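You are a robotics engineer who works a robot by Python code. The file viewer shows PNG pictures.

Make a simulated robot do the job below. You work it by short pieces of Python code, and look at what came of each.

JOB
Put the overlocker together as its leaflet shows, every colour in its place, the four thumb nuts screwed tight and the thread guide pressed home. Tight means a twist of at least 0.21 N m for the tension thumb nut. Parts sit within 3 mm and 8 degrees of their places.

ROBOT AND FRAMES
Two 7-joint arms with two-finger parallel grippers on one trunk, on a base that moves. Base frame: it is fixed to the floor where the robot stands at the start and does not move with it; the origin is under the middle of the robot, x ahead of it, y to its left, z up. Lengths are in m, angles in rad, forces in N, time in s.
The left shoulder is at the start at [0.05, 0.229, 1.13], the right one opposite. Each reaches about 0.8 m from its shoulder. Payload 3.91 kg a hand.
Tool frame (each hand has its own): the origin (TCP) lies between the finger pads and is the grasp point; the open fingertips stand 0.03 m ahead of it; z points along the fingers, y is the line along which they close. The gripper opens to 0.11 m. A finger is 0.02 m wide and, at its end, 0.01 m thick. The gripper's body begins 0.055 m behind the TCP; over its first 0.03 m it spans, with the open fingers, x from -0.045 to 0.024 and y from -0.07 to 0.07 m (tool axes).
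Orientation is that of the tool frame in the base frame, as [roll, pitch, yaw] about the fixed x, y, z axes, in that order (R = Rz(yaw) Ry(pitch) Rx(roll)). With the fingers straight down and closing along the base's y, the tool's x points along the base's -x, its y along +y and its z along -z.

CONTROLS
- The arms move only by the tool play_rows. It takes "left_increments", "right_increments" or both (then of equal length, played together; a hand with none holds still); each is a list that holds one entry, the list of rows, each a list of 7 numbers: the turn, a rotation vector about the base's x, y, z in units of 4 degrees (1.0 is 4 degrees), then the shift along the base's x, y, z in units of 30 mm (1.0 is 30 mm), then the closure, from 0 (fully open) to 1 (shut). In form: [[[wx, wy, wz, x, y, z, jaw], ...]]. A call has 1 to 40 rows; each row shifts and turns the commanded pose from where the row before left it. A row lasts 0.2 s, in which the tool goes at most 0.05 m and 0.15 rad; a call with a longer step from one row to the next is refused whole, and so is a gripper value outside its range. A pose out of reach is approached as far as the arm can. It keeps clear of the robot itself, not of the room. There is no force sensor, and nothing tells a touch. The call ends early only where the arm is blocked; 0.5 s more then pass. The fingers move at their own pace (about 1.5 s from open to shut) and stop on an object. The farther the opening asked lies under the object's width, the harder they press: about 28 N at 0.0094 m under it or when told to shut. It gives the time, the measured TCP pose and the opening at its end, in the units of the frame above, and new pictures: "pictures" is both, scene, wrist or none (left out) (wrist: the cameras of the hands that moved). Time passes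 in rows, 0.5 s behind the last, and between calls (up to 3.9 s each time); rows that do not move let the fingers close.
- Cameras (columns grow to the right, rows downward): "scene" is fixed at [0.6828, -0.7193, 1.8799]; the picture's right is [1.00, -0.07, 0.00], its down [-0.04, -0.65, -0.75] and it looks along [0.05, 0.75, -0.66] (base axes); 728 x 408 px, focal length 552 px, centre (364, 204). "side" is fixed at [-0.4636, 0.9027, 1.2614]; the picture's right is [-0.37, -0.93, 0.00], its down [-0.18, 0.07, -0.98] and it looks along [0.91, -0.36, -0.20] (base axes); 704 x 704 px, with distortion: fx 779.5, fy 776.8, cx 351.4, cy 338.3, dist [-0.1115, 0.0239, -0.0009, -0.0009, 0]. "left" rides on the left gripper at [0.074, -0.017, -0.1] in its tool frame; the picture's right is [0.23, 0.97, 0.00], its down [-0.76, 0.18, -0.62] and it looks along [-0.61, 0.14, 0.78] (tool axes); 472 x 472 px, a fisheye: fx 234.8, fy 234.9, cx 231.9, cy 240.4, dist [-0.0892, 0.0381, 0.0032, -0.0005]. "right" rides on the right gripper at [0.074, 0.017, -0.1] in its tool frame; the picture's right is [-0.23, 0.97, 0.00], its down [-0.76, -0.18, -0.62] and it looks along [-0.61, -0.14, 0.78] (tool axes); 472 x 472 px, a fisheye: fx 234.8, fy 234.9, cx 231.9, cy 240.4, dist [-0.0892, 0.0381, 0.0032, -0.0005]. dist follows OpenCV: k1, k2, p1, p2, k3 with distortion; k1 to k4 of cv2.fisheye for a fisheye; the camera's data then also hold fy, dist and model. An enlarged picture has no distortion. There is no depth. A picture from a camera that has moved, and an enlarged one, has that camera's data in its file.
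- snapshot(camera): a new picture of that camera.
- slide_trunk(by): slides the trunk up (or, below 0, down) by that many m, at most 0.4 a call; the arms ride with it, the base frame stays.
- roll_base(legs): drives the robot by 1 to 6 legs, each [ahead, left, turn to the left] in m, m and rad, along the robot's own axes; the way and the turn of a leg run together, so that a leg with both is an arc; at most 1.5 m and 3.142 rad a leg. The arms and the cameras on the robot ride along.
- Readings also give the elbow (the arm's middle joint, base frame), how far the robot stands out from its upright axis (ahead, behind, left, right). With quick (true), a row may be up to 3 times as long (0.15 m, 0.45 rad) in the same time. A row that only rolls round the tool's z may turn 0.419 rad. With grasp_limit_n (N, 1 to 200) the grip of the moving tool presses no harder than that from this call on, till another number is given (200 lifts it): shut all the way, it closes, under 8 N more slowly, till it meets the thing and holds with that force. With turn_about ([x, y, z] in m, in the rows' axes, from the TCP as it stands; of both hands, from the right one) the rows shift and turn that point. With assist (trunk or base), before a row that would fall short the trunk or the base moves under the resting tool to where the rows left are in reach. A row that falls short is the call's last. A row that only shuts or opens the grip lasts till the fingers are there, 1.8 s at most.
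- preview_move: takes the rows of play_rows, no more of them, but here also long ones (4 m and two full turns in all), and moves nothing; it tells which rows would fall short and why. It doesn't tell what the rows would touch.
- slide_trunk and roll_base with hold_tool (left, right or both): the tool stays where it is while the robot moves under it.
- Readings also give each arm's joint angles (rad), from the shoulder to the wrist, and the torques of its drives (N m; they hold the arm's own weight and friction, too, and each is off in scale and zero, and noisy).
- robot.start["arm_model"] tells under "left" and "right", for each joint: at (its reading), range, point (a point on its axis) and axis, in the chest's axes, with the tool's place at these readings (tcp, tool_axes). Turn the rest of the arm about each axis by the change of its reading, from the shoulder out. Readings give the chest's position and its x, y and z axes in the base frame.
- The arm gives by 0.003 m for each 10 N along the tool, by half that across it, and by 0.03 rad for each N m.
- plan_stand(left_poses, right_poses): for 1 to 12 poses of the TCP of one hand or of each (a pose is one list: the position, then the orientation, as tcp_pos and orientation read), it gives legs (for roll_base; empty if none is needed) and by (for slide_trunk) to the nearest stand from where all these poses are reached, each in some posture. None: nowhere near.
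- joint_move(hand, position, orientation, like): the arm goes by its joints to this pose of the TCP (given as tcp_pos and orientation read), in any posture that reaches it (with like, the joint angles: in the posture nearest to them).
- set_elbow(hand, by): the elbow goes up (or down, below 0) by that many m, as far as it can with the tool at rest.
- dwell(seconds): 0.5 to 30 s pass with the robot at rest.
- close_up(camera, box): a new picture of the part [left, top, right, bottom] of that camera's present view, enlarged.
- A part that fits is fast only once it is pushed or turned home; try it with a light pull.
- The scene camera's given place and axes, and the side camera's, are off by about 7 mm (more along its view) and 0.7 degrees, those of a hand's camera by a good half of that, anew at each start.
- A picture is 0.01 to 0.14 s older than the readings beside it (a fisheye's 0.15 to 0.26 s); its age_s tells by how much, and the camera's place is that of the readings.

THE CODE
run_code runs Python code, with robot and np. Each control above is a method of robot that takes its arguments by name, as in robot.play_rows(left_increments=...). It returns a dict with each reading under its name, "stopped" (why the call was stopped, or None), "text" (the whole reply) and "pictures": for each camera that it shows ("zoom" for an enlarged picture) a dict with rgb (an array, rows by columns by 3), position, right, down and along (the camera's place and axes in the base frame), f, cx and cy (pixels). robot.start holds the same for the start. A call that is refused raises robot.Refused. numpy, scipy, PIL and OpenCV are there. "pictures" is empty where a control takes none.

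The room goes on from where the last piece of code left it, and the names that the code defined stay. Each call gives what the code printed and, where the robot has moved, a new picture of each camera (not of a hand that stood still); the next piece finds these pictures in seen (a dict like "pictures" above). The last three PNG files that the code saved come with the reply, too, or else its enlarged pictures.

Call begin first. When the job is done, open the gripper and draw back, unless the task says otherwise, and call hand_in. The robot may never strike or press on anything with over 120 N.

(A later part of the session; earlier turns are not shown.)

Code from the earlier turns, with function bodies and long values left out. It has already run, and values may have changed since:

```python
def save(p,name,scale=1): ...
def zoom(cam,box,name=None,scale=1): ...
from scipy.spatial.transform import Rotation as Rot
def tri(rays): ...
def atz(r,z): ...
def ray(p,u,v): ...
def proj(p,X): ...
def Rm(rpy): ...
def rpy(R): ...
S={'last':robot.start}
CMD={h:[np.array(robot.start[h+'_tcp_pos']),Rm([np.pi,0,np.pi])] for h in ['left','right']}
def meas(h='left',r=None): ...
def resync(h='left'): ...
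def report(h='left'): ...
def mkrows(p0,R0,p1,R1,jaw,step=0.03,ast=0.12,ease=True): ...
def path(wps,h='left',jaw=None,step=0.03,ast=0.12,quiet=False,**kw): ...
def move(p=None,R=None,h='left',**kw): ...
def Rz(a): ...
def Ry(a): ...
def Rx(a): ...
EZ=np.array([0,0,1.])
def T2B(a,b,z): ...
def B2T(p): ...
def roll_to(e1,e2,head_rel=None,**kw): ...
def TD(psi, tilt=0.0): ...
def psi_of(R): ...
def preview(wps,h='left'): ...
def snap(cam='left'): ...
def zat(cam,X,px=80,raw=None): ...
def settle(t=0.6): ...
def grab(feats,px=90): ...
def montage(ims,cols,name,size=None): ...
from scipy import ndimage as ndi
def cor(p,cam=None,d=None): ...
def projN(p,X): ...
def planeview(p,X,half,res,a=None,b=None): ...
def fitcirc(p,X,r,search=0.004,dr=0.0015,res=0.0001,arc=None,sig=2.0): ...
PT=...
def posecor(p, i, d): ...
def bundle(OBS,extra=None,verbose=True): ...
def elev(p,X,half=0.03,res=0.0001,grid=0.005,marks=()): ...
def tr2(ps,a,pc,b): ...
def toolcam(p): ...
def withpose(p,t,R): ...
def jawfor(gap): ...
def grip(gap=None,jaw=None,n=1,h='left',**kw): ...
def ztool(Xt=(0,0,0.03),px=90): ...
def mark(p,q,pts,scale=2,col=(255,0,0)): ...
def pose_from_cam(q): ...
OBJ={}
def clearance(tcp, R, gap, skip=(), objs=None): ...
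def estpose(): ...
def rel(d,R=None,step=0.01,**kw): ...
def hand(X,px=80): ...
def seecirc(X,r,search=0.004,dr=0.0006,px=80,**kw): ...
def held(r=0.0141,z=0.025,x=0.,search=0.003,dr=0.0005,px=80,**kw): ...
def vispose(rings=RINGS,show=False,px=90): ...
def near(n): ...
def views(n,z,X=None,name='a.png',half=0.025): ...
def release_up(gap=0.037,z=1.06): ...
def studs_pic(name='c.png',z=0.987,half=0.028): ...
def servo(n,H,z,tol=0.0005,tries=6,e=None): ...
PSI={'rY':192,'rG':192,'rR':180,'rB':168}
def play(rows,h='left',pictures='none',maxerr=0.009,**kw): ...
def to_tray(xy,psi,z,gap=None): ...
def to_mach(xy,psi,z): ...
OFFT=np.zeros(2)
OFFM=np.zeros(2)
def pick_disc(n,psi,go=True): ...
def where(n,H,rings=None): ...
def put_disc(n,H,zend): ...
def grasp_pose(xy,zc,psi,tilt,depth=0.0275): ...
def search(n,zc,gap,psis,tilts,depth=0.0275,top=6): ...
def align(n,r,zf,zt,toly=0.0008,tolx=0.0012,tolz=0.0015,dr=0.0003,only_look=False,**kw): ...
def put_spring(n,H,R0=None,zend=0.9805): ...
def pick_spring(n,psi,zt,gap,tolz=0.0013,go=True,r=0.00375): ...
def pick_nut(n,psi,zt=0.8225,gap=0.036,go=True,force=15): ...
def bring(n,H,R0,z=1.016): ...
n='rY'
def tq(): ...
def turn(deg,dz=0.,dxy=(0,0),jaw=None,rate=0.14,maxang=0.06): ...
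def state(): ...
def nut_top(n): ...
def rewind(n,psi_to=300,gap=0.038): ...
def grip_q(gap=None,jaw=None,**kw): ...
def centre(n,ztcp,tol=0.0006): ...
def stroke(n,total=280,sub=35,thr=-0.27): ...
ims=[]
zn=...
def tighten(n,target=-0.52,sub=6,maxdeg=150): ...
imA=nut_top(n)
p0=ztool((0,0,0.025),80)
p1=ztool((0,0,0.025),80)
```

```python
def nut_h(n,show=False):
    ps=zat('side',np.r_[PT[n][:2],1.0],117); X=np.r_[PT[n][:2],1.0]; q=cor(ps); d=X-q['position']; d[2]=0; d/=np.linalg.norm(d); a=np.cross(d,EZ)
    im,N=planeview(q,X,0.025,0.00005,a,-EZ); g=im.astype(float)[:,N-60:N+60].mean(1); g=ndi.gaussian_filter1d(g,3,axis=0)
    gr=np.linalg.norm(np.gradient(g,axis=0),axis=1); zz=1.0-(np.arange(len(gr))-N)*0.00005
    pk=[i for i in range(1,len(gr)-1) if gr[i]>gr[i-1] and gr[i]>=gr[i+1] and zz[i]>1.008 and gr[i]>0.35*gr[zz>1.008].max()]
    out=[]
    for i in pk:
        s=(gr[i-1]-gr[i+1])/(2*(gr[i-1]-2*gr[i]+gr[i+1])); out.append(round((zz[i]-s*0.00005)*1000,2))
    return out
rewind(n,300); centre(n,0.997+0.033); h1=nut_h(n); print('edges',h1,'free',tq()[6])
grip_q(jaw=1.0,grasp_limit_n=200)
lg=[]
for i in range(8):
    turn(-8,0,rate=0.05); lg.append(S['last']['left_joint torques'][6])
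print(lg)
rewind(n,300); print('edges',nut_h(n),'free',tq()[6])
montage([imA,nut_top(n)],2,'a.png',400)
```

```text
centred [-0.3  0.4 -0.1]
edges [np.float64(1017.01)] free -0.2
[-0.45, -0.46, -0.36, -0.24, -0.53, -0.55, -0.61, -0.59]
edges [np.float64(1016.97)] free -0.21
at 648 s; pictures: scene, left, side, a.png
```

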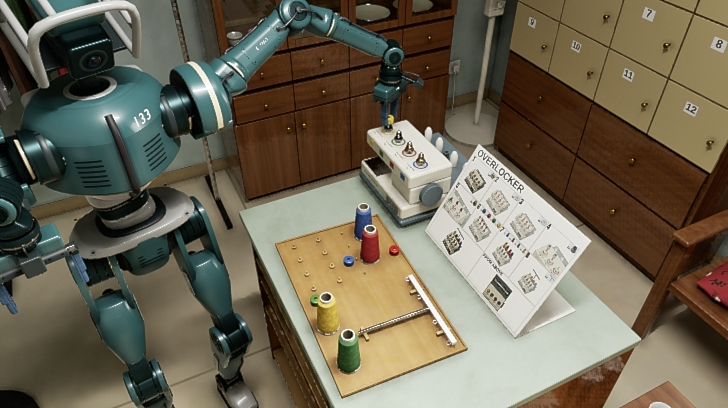

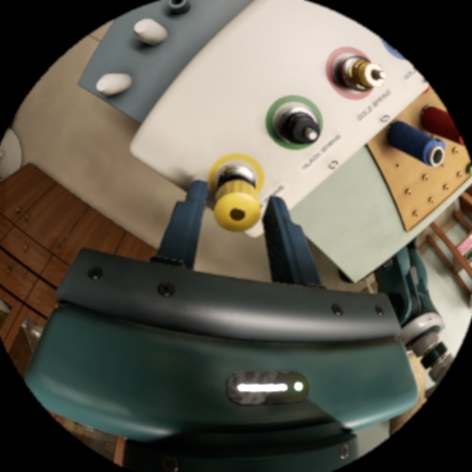

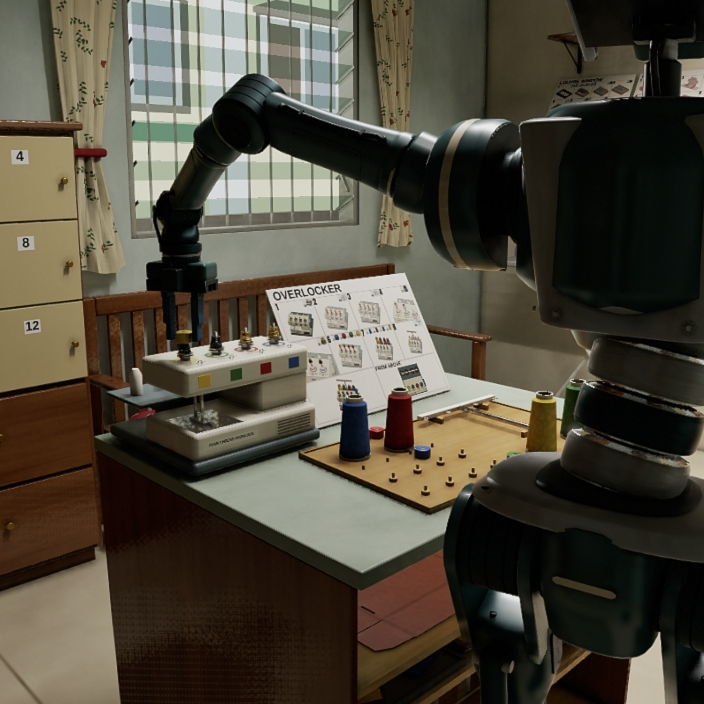

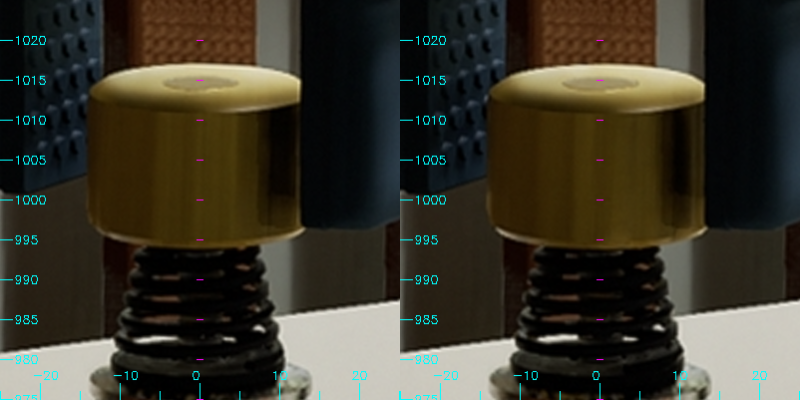

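```python
def leave(psi=170):
    p=CMD['left'][0]; move(np.r_[p[:2],1.075],step=0.012,quiet=True); cur=psi_of(CMD['left'][1]); turn(psi-cur,rate=0.3)
def start_nut(n,H):
    bring(n,H,TD(PSI[n]))
    e,t,R=servo(n,H,1.0075,tol=0.00045,tries=8)
    assert np.hypot(*e[:2])<0.0007
    OFFM[:]=(t-CMD['left'][0])[:2]
    z0=CMD['left'][0][2]-e[2]
    for i in range(6):
        rel([-e[0]*.4,-e[1]*.4,-0.002 if i<3 else -0.001],step=0.001,quiet=True); e,t,R=where(n,H); lag=e[2]-(CMD['left'][0][2]-z0); print('      lag mm',round(lag*1000,2),tq())
        if lag>0.0013: break
    views(n,1.005,t+R@H,'b.png')
    assert e[2]<1.0025
    return e
leave()
H=pick_nut('nG',90); H[2]-=0.0005
n='rG'; e=start_nut(n,H)
```

```text
clearance (15.6, 'body', 'cY')
t 657.2 left p [0.6015 0.1879 0.8635] err mm [-2.4  1.5  3.5] rot err [ 0.     0.002 -0.006] gap 0.0358 q [ 0.58  1.04 -1.02  1.93  1.03 -1.42  0.6 ] tq [ 7.58  3.52  5.    3.27 -0.04  0.09 -0.17] stop None
    nG at [0.6008 0.1874 0.805 ] r 4.16 off(tool) mm [ 0.11 -0.27] z 0.8636
    nG at [0.601  0.1877 0.805 ] r 4.8 off(tool) mm [-0.34  0.77] z 0.8215
t 661.2 left p [0.5997 0.1881 0.8221] err mm [-3.9  1.7  3.2] rot err [-0.002  0.002 -0.015] gap 0.0263 q [ 0.53  0.99 -1.05  1.84  0.96 -1.33  0.56] tq [ 7.88  3.72  4.77  3.38  0.    0.01 -0.16] stop None
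top in tool [ 0.1075  0.0033 16.5494] 0.004796666666666666
t 670.1 left p [0.8539 0.6438 1.0511] err mm [-3.4  1.2  1.6] rot err [ 0.001 -0.006 -0.015] gap 0.0263 q [ 0.83  2.03 -1.4   1.19  2.07 -1.23  0.68] tq [-0.6   9.11  4.69 -2.81 -0.06  0.08 -0.12] stop None
   off [0.19 0.96] z 1.0181 tilt [5. 1.]
   off [0.3  0.25] z 1.0078 tilt [5. 1.]
   off [ 0.37 -0.27] z 1.0064 tilt [4. 0.]
      lag mm 0.64 [-0.55  8.92  4.66 -2.85  0.    0.01 -0.17]
   off [-0.43 -0.16] z 1.0043 tilt [5. 1.]
      lag mm 0.51 [-0.62  9.09  4.52 -2.7   0.03 -0.13 -0.16]
   off [0.   0.05] z 1.0017 tilt [4. 0.]
      lag mm -0.1 [-0.61  9.56  4.79 -3.2  -0.03 -0.2  -0.15]
   off [-0.    0.03] z 1.0017 tilt [ 4. -0.]
      lag mm 0.9 [-0.48  9.5   4.45 -2.69 -0.03  0.05 -0.17]
   off [0.01 0.07] z 1.0017 tilt [ 5. -0.]
      lag mm 1.88 [-1.01  8.31  3.85 -2.24  0.   -0.06 -0.18]
at 680 s; pictures: scene, left, side, a.png, b.png
```

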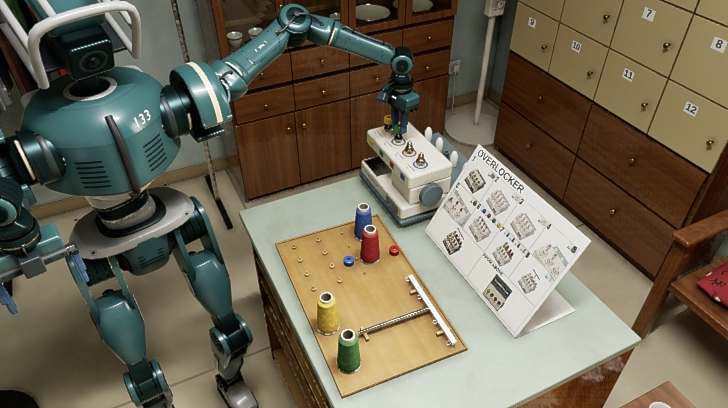

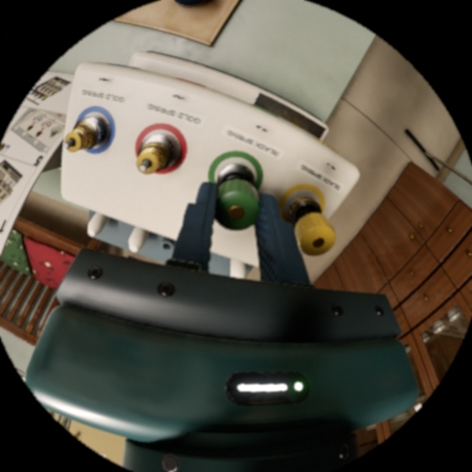

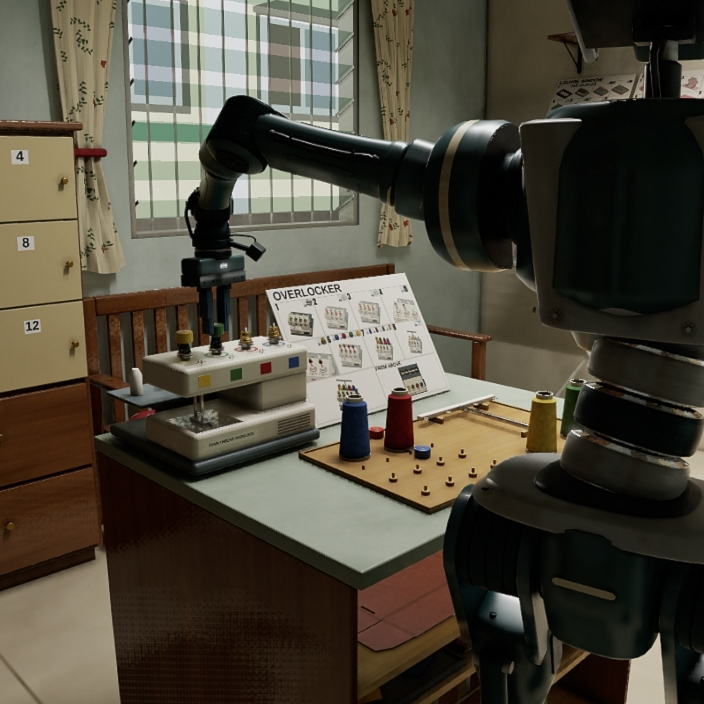

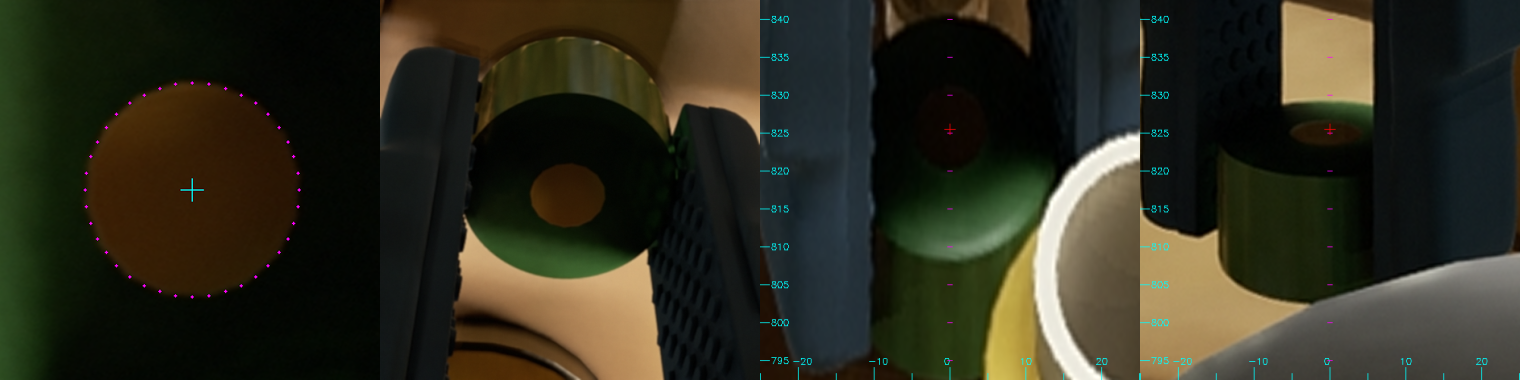

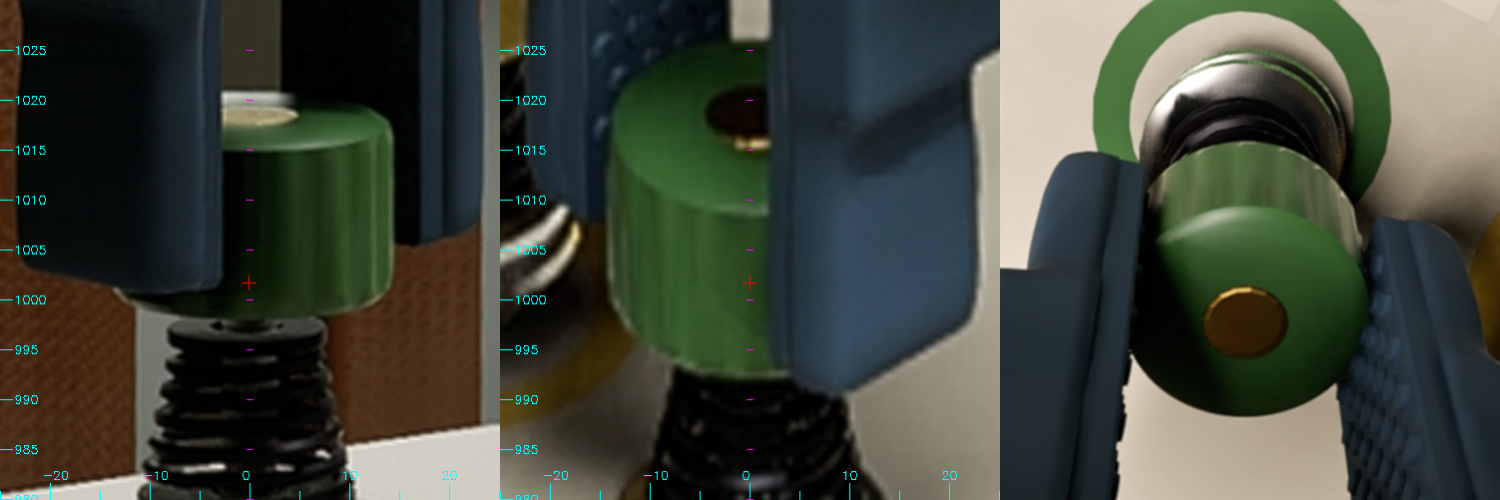

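```python
def stroke(n,total=280,sub=35,thr=-0.28):
    done=0; log=[]
    while done<total-1e-6:
        turn(-sub,-0.001*sub/360); done+=sub; log.append(S['last']['left_joint torques'][6])
        if log[-1]<thr: break
    print('   stroke',done,'tq7',log); return done,log[-1]<thr
def final_twist(n,target=-0.52,maxdeg=120):
    grip_q(jaw=1.0,grasp_limit_n=200); lg=[]
    for i in range(int(maxdeg/6)):
        turn(-6,0,rate=0.05); lg.append(S['last']['left_joint torques'][6])
        if sum(x<=target for x in lg)>=2: break
    print('   final twist tq7',lg); return lg
def screw(n):
    zn=1.0011; cur=psi_of(CMD['left'][1]); d,hit=stroke(n,int((cur-15)//35)*35,35); zn-=d/360*0.001; ims=[]
    for k_ in range(7):
        rewind(n); print('   edges',nut_h(n),'expected',round((zn+0.0198)*1000,2)); ims.append(nut_top(n))
        centre(n,zn+0.034); grip_q(jaw=1.0,grasp_limit_n=15)
        d,hit=stroke(n,280,35 if zn>0.9984 else 20); zn-=d/360*0.001
        if hit or zn<0.9965: break
    rewind(n); centre(n,0.997+0.033); print('   edges',nut_h(n))
    final_twist(n)
    rewind(n); print('   edges',nut_h(n),'free',tq()[6]); ims.append(nut_top(n))
    montage(ims,4,'a.png',300)
screw(n)
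```

```text
stroke 175 tq7 [-0.21, -0.2, -0.2, -0.19, -0.19]
   edges [np.float64(1020.4)] expected 1020.41
   centred [0.  0.6 0.2]
   stroke 280 tq7 [-0.21, -0.2, -0.21, -0.2, -0.21, -0.2, -0.19, -0.2]
   edges [np.float64(1019.65), np.float64(1016.28)] expected 1019.64
   centred [0.3 0.  0.6]
   stroke 280 tq7 [-0.21, -0.2, -0.2, -0.09, -0.21, -0.19, -0.21, -0.2]
   edges [np.float64(1018.84)] expected 1018.86
   centred [ 0.   0.1 -0.6]
   stroke 280 tq7 [-0.18, -0.21, -0.17, -0.2, -0.22, -0.21, -0.2, -0.2]
   edges [np.float64(1018.07)] expected 1018.08
   centred [ 0.5 -0.5  0.2]
   stroke 280 tq7 [-0.22, -0.23, -0.22, -0.22, -0.15, -0.22, -0.23, -0.18, -0.24, -0.22, -0.21, -0.24, -0.25, -0.24]
   edges [np.float64(1017.34)] expected 1017.3
   centred [-0.4 -0.3  0.2]
   stroke 100 tq7 [-0.22, -0.24, -0.26, -0.27, -0.3]
   centred [-0.3 -0.3 -0.6]
   edges [np.float64(1017.1), np.float64(1013.68)]
   final twist tq7 [-0.3, -0.31, -0.31, -0.32, -0.33, -0.34, -0.35, -0.37, -0.41, -0.39, -0.4, -0.4, -0.42, -0.43, -0.43, -0.37, -0.36, -0.26, -0.44, -0.46]
   edges [np.float64(1016.92)] free -0.15
at 799 s; pictures: scene, left, side, a.png
```

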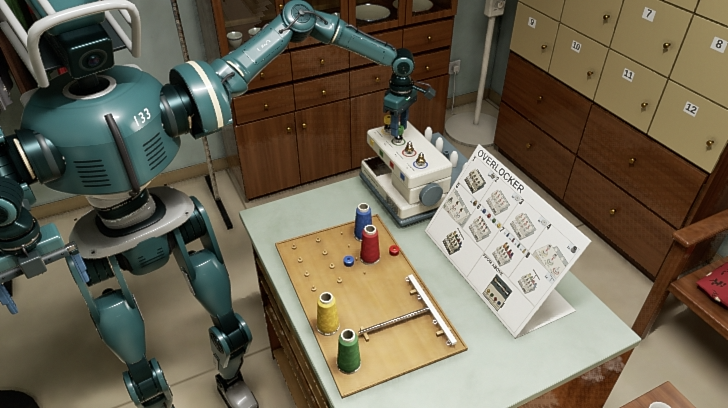

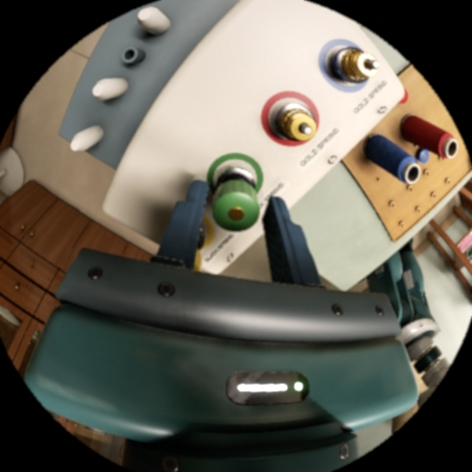

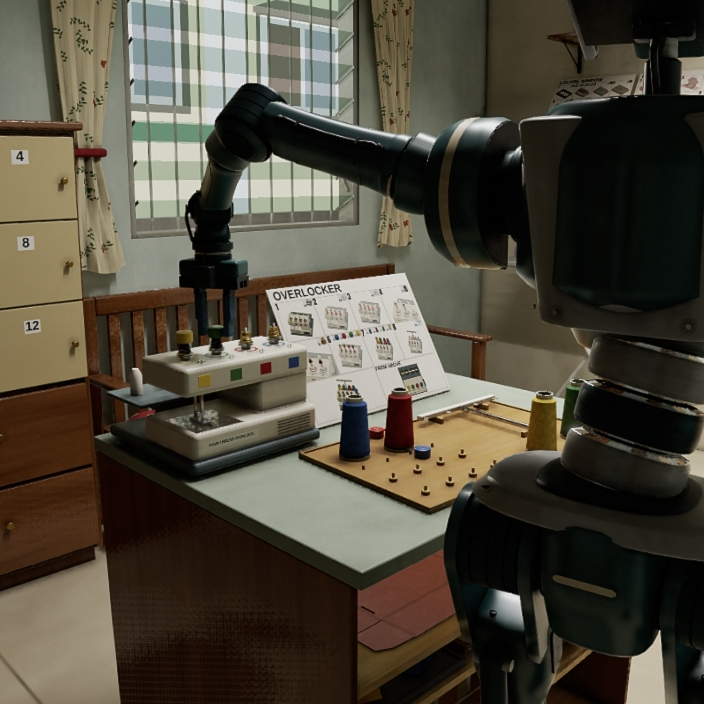

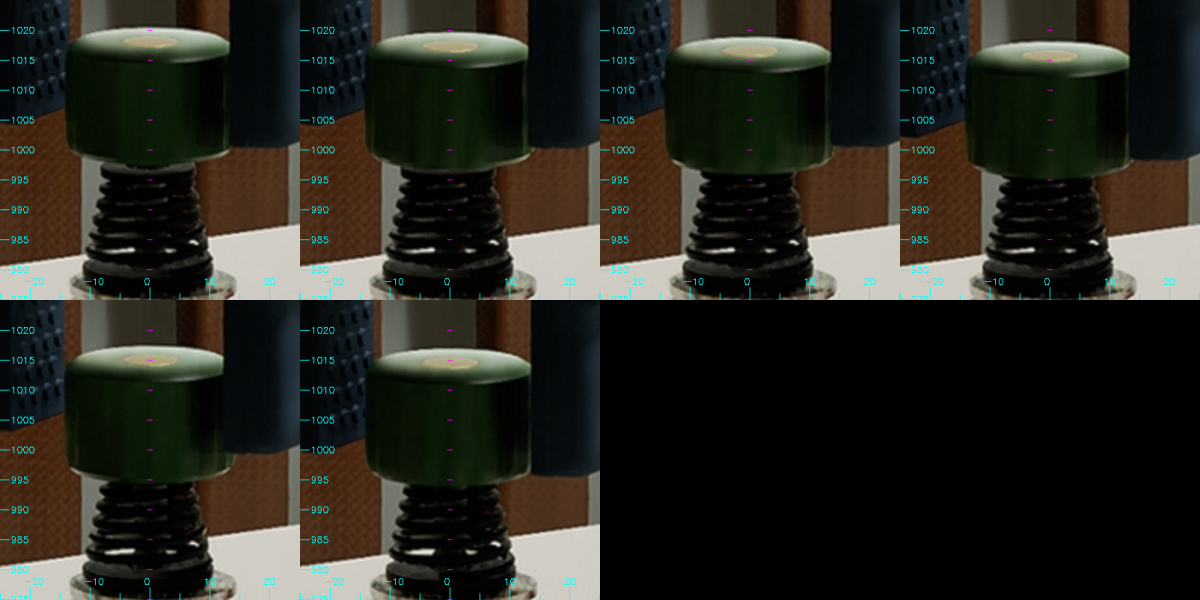

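```python
for k_ in range(2):
    centre(n,0.997+0.032); lg=final_twist(n,-0.53,90); state()
    rewind(n,300); print('   edges',nut_h(n),'free',tq()[6])
```

```text
centred [-0.6 -0.1  1.1]
   final twist tq7 [-0.34, -0.38, -0.48, -0.46, -0.49, -0.52, -0.54, -0.44, -0.57]
   psi 246 q7 1.62 tq7 -0.57 yawlag 0.003 gap 0.0260 z 1.0303 zlag 7.3 xy off [-0.5  0.9] tq [ 0.28  8.53  4.61 -2.56]
   edges [np.float64(1016.88)] free -0.13
   centred [-0.4 -0.2  0.5]
   final twist tq7 [-0.4, -0.31, -0.48, -0.5, -0.55, -0.59]
   psi 264 q7 1.92 tq7 -0.59 yawlag -0.001 gap 0.0260 z 1.0299 zlag 6.9 xy off [-0.7  0.7] tq [ 0.08  9.73  4.22 -3.42]
   edges [np.float64(1016.86)] free -0.21
at 819 s; pictures: scene, side, 1572_zoom.png, 1584_zoom.png
```

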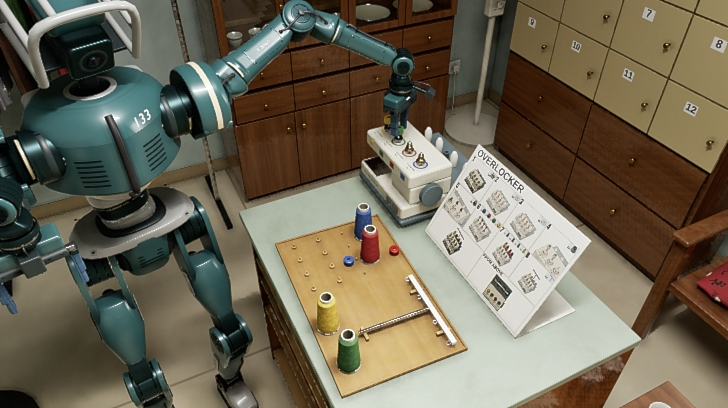

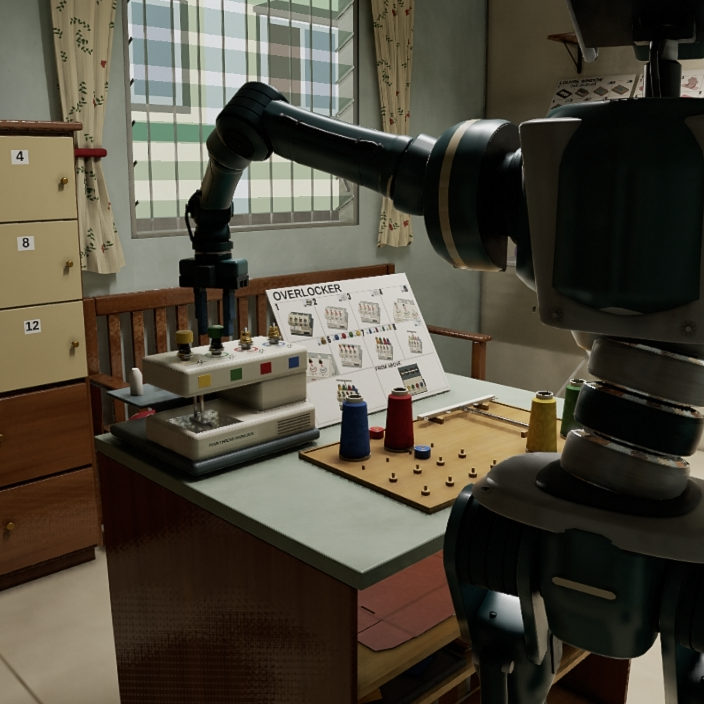

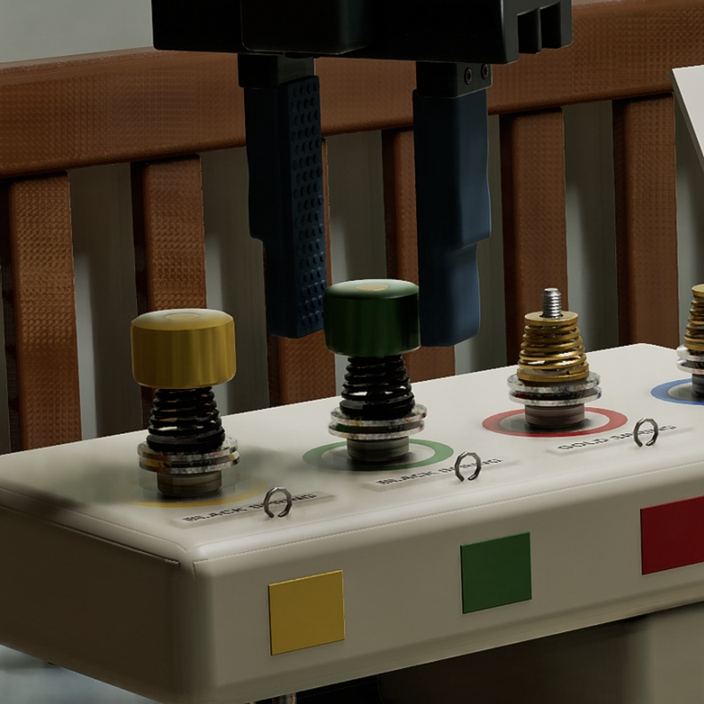

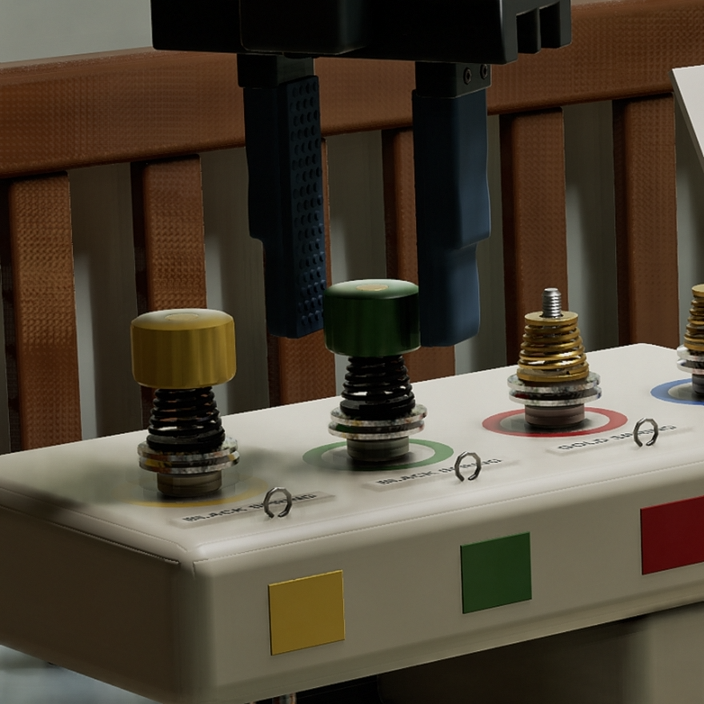

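```python
resync('left'); CMD['left'][1]=TD(psi_of(CMD['left'][1]))@np.eye(3) if False else CMD['left'][1]
leave(); move(None,TD(170),quiet=True); OFFT[:]=0; OFFM[:]=0
H=pick_nut('nR',200,zt=0.8235); H[2]-=0.0005
n='rR'; e=start_nut(n,H)
```

```text
clearance (15.1, 'body', 'cR')
t 827.3 left p [0.8178 0.353  0.8604] err mm [-0.4 -0.3  0.4] rot err [ 0.001  0.005 -0.004] gap 0.036 q [ 0.55  1.42 -1.05  1.41  1.51 -1.06  1.69] tq [ 6.16  9.57  5.25  0.51 -0.09  0.12 -0.12] stop None
    nR at [0.8182 0.3529 0.805 ] r 4.69 off(tool) mm [-0.37 -0.3 ] z 0.861
    nR at [0.8182 0.3535 0.805 ] r 4.67 off(tool) mm [1.49 0.28] z 0.8227
    nR at [0.8181 0.354  0.805 ] r 4.72 off(tool) mm [-0.35  0.39] z 0.8247
t 832.2 left p [0.8192 0.3537 0.8251] err mm [1.5 1.  2. ] rot err [ 0.002  0.003 -0.004] gap 0.0271 q [ 0.52  1.34 -1.07  1.32  1.49 -1.01  1.67] tq [ 6.58  9.34  4.96  0.33  0.    0.04 -0.15] stop None
top in tool [-0.435  -0.0092 19.6692] 0.004696666666666667
t 839.1 left p [0.8782 0.5826 1.054 ] err mm [-1.2 -0.7  1.3] rot err [-0.    -0.001 -0.002] gap 0.0271 q [ 0.8   1.92 -1.23  1.19  1.96 -1.3   0.63] tq [ 1.59  9.51  4.95 -2.01  0.05  0.09 -0.15] stop None
   off [-0.47 -0.04] z 1.0177 tilt [ 2. -0.]
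   off [ 0.18 -0.27] z 1.0072 tilt [2. 1.]
   off [ 0.33 -0.07] z 1.0049 tilt [ 1. -0.]
      lag mm -0.37 [ 1.14  9.57  4.96 -2.28  0.    0.   -0.16]
   off [ 0.35 -0.05] z 1.0027 tilt [1. 0.]
      lag mm -0.56 [ 1.17  9.55  5.02 -2.28  0.    0.01 -0.16]
   off [0.32 0.11] z 1.0016 tilt [2. 2.]
      lag mm 0.34 [ 0.68  8.72  4.09 -1.91  0.03 -0.08 -0.14]
   off [0.33 0.17] z 1.0016 tilt [2. 3.]
      lag mm 1.37 [ 0.75  8.67  4.02 -1.79  0.07 -0.11 -0.13]
at 847 s; pictures: scene, left, side, a.png, b.png
```

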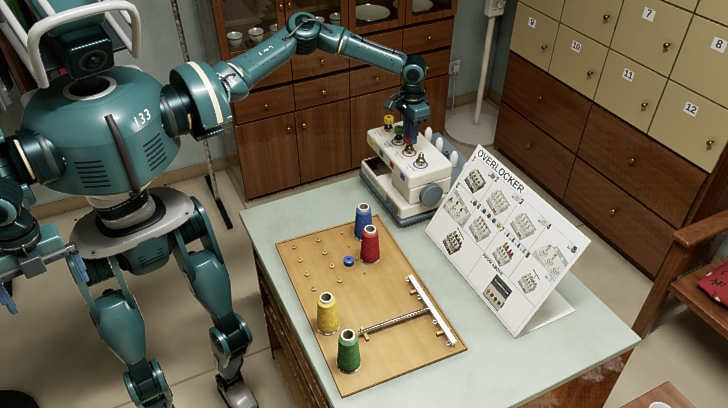

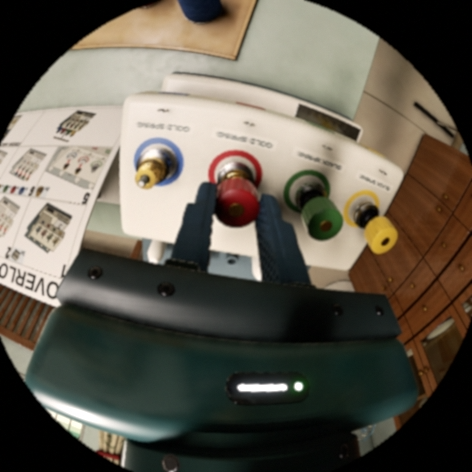

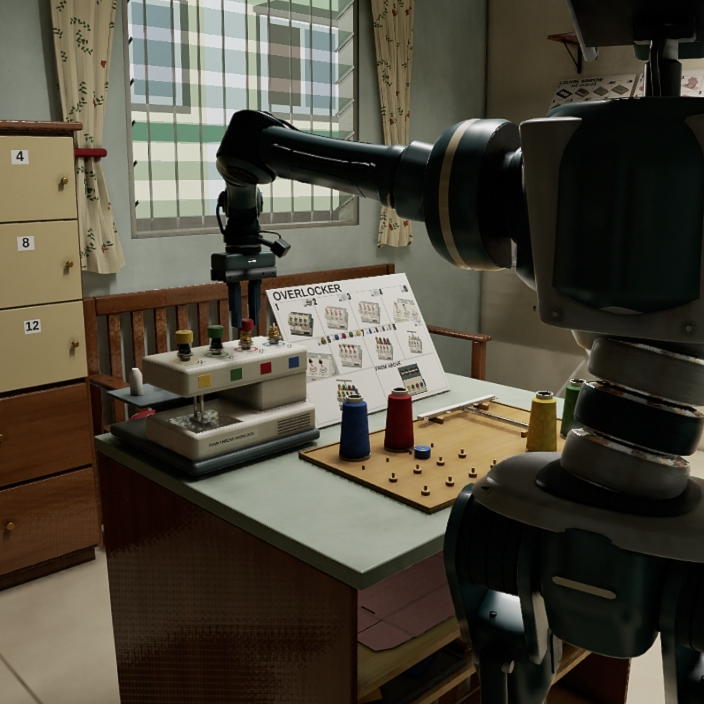

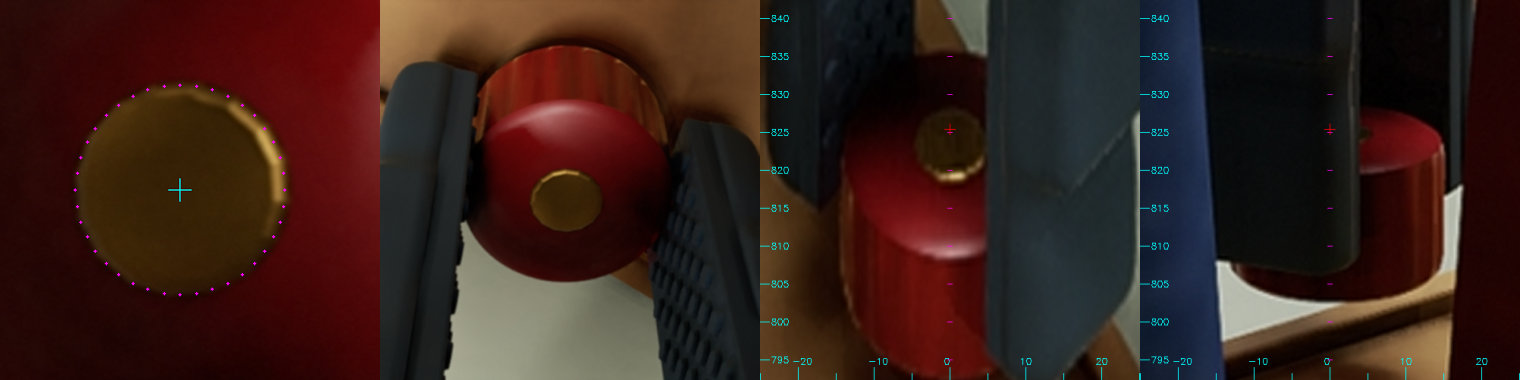

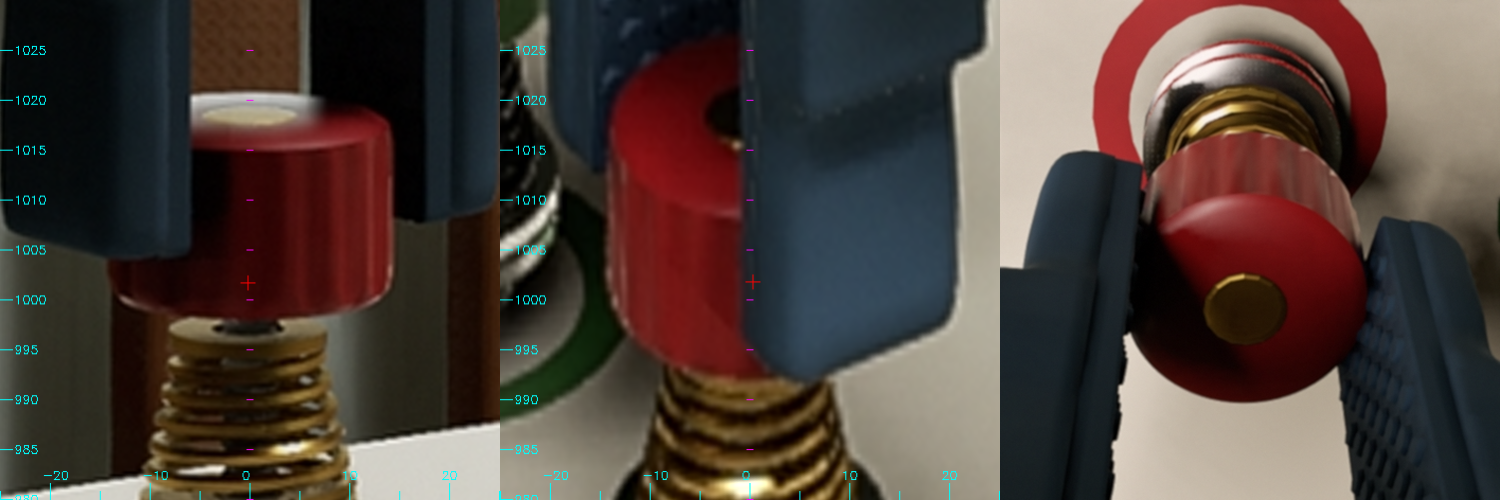

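```python
def centre(n,ztcp,tol=0.0009):
    for i in range(4):
        settle(0.5); t,R=estpose()
        e=t+R@[0,0,0.025]-np.r_[PT[n][:2],ztcp-0.025]
        if np.hypot(*e[:2])<tol and abs(e[2])<0.0012: break
        rel(-e*0.7,quiet=True)
    CMD['left'][0]=t.copy(); return e
def screw(n):
    zn=1.0011; cur=psi_of(CMD['left'][1]); d,hit=stroke(n,int((cur-15)//30)*30,30); zn-=d/360*0.001; ims=[]
    for k_ in range(7):
        rewind(n); print('   edges',nut_h(n)[0],'expected',round((zn+0.0198)*1000,2))
        if k_==0: ims.append(nut_top(n))
        centre(n,zn+0.034); grip_q(jaw=1.0,grasp_limit_n=15)
        d,hit=stroke(n,280,35 if zn>0.9984 else 20); zn-=d/360*0.001
        if hit or zn<0.9965: break
    good=0
    for k_ in range(5):
        rewind(n); centre(n,0.997+0.0325); print('   edges',nut_h(n)[0])
        lg=final_twist(n,-0.53,102); good+=min(lg)<=-0.53
        if good>=2: break
    rewind(n); print('   edges',nut_h(n)[0],'free',tq()[6]); ims.append(nut_top(n))
    montage(ims,2,'a.png',300)
screw(n)
```

```text
stroke 150 tq7 [-0.21, -0.2, -0.2, -0.21, -0.22]
   edges 1020.34 expected 1020.48
   stroke 280 tq7 [-0.21, -0.2, -0.19, -0.15, -0.21, -0.21, -0.21, -0.2]
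   edges 1019.55 expected 1019.71
   stroke 280 tq7 [-0.21, -0.21, -0.09, -0.2, -0.2, -0.21, -0.2, -0.2]
   edges 1018.76 expected 1018.93
   stroke 280 tq7 [-0.1, -0.19, -0.19, -0.2, -0.21, -0.22, -0.22, -0.18]
   edges 1018.0 expected 1018.15
   stroke 280 tq7 [-0.22, -0.19, -0.21, -0.24, -0.19, -0.21, -0.21, -0.21, -0.19, -0.22, -0.21, -0.21, -0.24, -0.23]
   edges 1017.3 expected 1017.37
   stroke 140 tq7 [-0.22, -0.22, -0.25, -0.25, -0.26, -0.28, -0.31]
   edges 1016.91
   final twist tq7 [-0.32, -0.32, -0.33, -0.35, -0.38, -0.36, -0.38, -0.37, -0.4, -0.43, -0.41, -0.36, -0.44, -0.46, -0.41, -0.34, -0.31]
   edges 1016.77
   final twist tq7 [-0.5, -0.47, -0.52, -0.49, -0.53, -0.55]
   edges 1016.73
   final twist tq7 [-0.58, -0.6]
   edges 1016.72 free -0.14
at 987 s; pictures: scene, left, side, a.png
```

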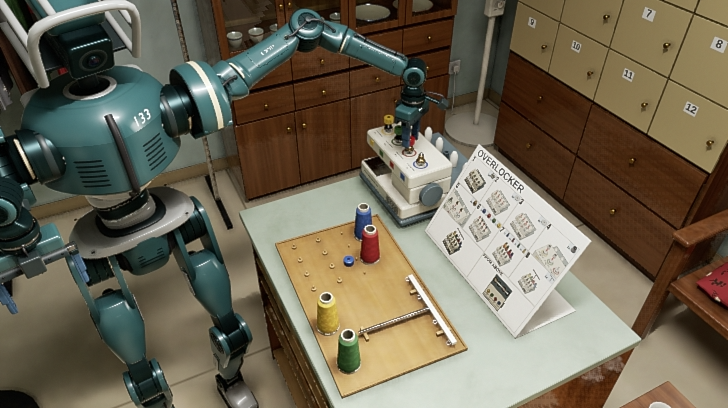

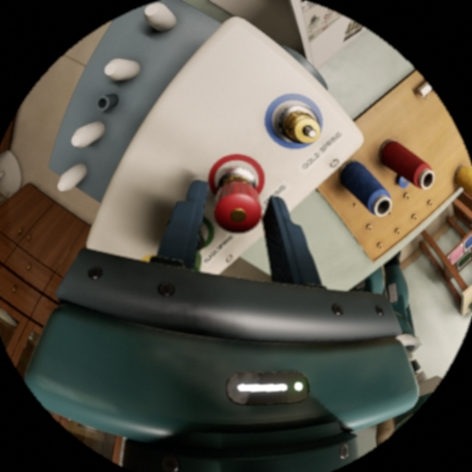

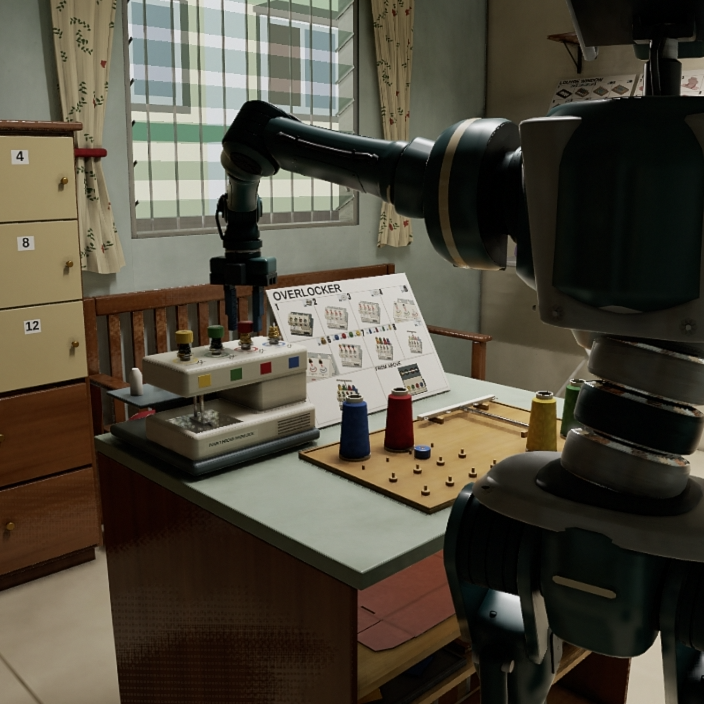

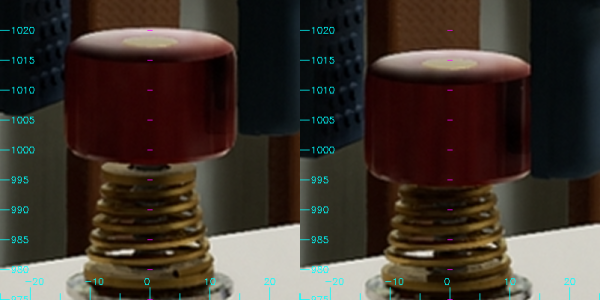

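```python
resync('left'); leave(); move(None,TD(170),quiet=True); OFFT[:]=0; OFFM[:]=0
for psi in (5,12,16,20,24):
    print(psi,[clearance(np.r_[PT['nB'][:2],0.825],TD(psi),0.036,[],{k:OBJ[k]}) for k in ('cR','cB','peg2','peg3','pd12')])
to_tray(PT['nB'][:2],18,0.87,0.036)
C,ok,ims,t=align('nB',0.0046,0.805,0.825,dr=0.0001,res=0.00005,sig=3,only_look=True)
ps=zat('side',T2B(0.8,0.03,0.9),130)
montage([ims[0],ps['rgb']],2,'a.png',500)
```

```text
5 [(13.0, 'cam', 'cR'), (20.3, 'cam', 'cB'), (20.3, 'tip-', 'peg2'), (24.9, 'tip+', 'peg3'), (31.0, 'tip-', 'pd12')]
12 [(13.0, 'cam', 'cR'), (13.5, 'cam', 'cB'), (19.1, 'tip+', 'peg2'), (25.6, 'tip+', 'peg3'), (28.7, 'tip-', 'pd12')]
16 [(12.9, 'body', 'cR'), (13.0, 'cam', 'cB'), (17.8, 'tip+', 'peg2'), (26.2, 'tip+', 'peg3'), (27.4, 'tip-', 'pd12')]
20 [(11.2, 'body', 'cR'), (13.0, 'cam', 'cB'), (16.4, 'tip+', 'peg2'), (26.5, 'tip+', 'peg3'), (26.0, 'tip-', 'pd12')]
24 [(9.2, 'body', 'cR'), (13.0, 'cam', 'cB'), (14.9, 'tip+', 'peg2'), (26.6, 'tip+', 'peg3'), (24.3, 'tip-', 'pd12')]
t 997.6 left p [0.6902 0.3194 0.8693] err mm [ 0.1 -0.9 -0.7] rot err [ 0.     0.004 -0.   ] gap 0.0359 q [ 0.64  1.52 -1.26  1.93  1.29 -1.02 -0.96] tq [ 4.71  6.45  4.68  1.51 -0.12  0.11 -0.12] stop None
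    nB at [0.6906 0.3206 0.805 ] r 4.16 off(tool) mm [0.98 0.08] z 0.8691
at 998 s; pictures: scene, left, side, a.png
```

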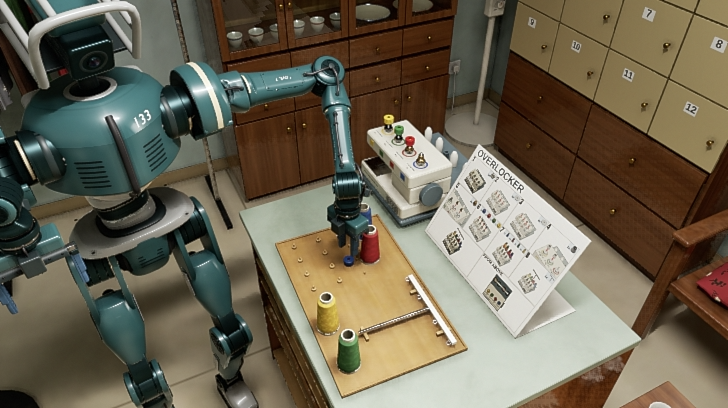

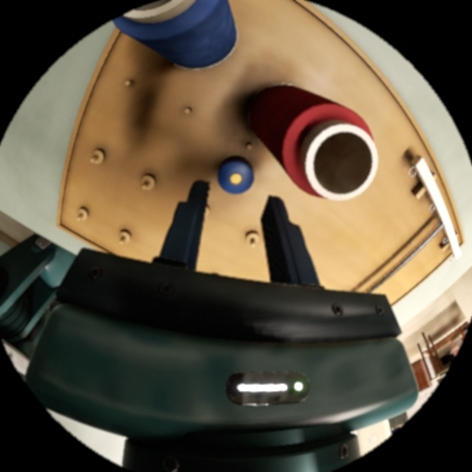

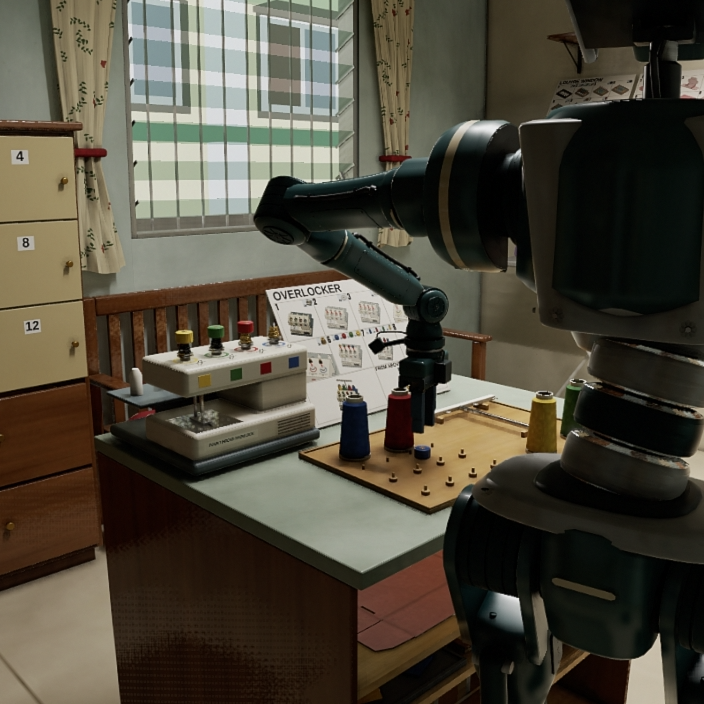

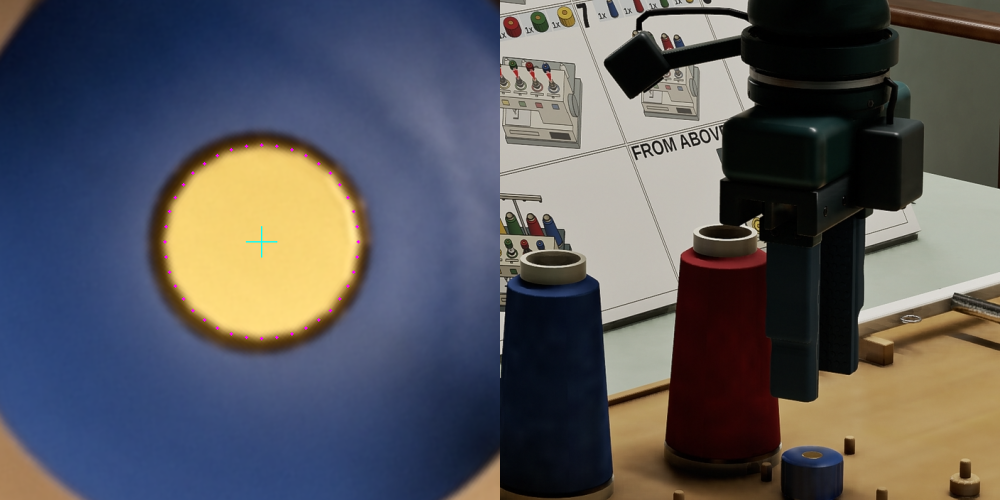

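```python
H=pick_nut('nB',18,zt=0.8245,go=False); H[2]-=0.0005
n='rB'; e=start_nut(n,H)
```

```text
clearance (12.0, 'body', 'cR')
    nB at [0.6907 0.3207 0.805 ] r 4.16 off(tool) mm [1.03 0.1 ] z 0.8692
    nB at [0.6899 0.321  0.805 ] r 4.82 off(tool) mm [-0.47 -0.35] z 0.8246
t 1002.2 left p [0.6902 0.3214 0.8243] err mm [-0.7  0.6 -1. ] rot err [-0.003 -0.    -0.   ] gap 0.0272 q [ 0.64  1.42 -1.36  1.82  1.21 -0.93 -0.95] tq [ 5.63  6.49  4.48  1.48 -0.04  0.   -0.16] stop None
top in tool [-0.415  -0.1033 19.5777] 0.004796666666666666
t 1012.3 left p [0.9023 0.5242 1.0518] err mm [-2.1 -0.2 -0.8] rot err [ 0.002 -0.004 -0.002] gap 0.0272 q [ 0.74  1.78 -1.03  1.14  1.82 -1.39  0.55] tq [ 2.85 10.12  5.21 -1.19  0.05  0.09 -0.14] stop None
   off [-1.07 -0.75] z 1.0158 tilt [5. 1.]
   off [0.63 0.01] z 1.0074 tilt [4. 2.]
   off [ 0.61 -0.1 ] z 1.0074 tilt [4. 1.]
   off [-0.47 -0.04] z 1.0073 tilt [5. 1.]
   off [ 0.55 -0.05] z 1.0077 tilt [5. 0.]
   off [-0.37  0.05] z 1.0072 tilt [4. 1.]
   off [-0.32  0.7 ] z 1.0055 tilt [5. 0.]
      lag mm 0.32 [ 2.87 10.22  5.04 -1.65 -0.03 -0.05 -0.16]
   off [-0.34 -0.14] z 1.0032 tilt [6. 2.]
      lag mm 0.06 [ 3.03 10.53  5.1  -1.23  0.06 -0.07 -0.15]
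   off [-0.04 -0.15] z 1.0016 tilt [4. 2.]
      lag mm 0.45 [ 3.1  10.18  4.99 -1.53  0.02 -0.01 -0.16]
   off [-0.04 -0.15] z 1.0016 tilt [5. 2.]
      lag mm 1.44 [ 2.54  9.4   4.25 -1.2   0.06 -0.09 -0.17]
at 1024 s; pictures: scene, left, side, a.png, b.png
```

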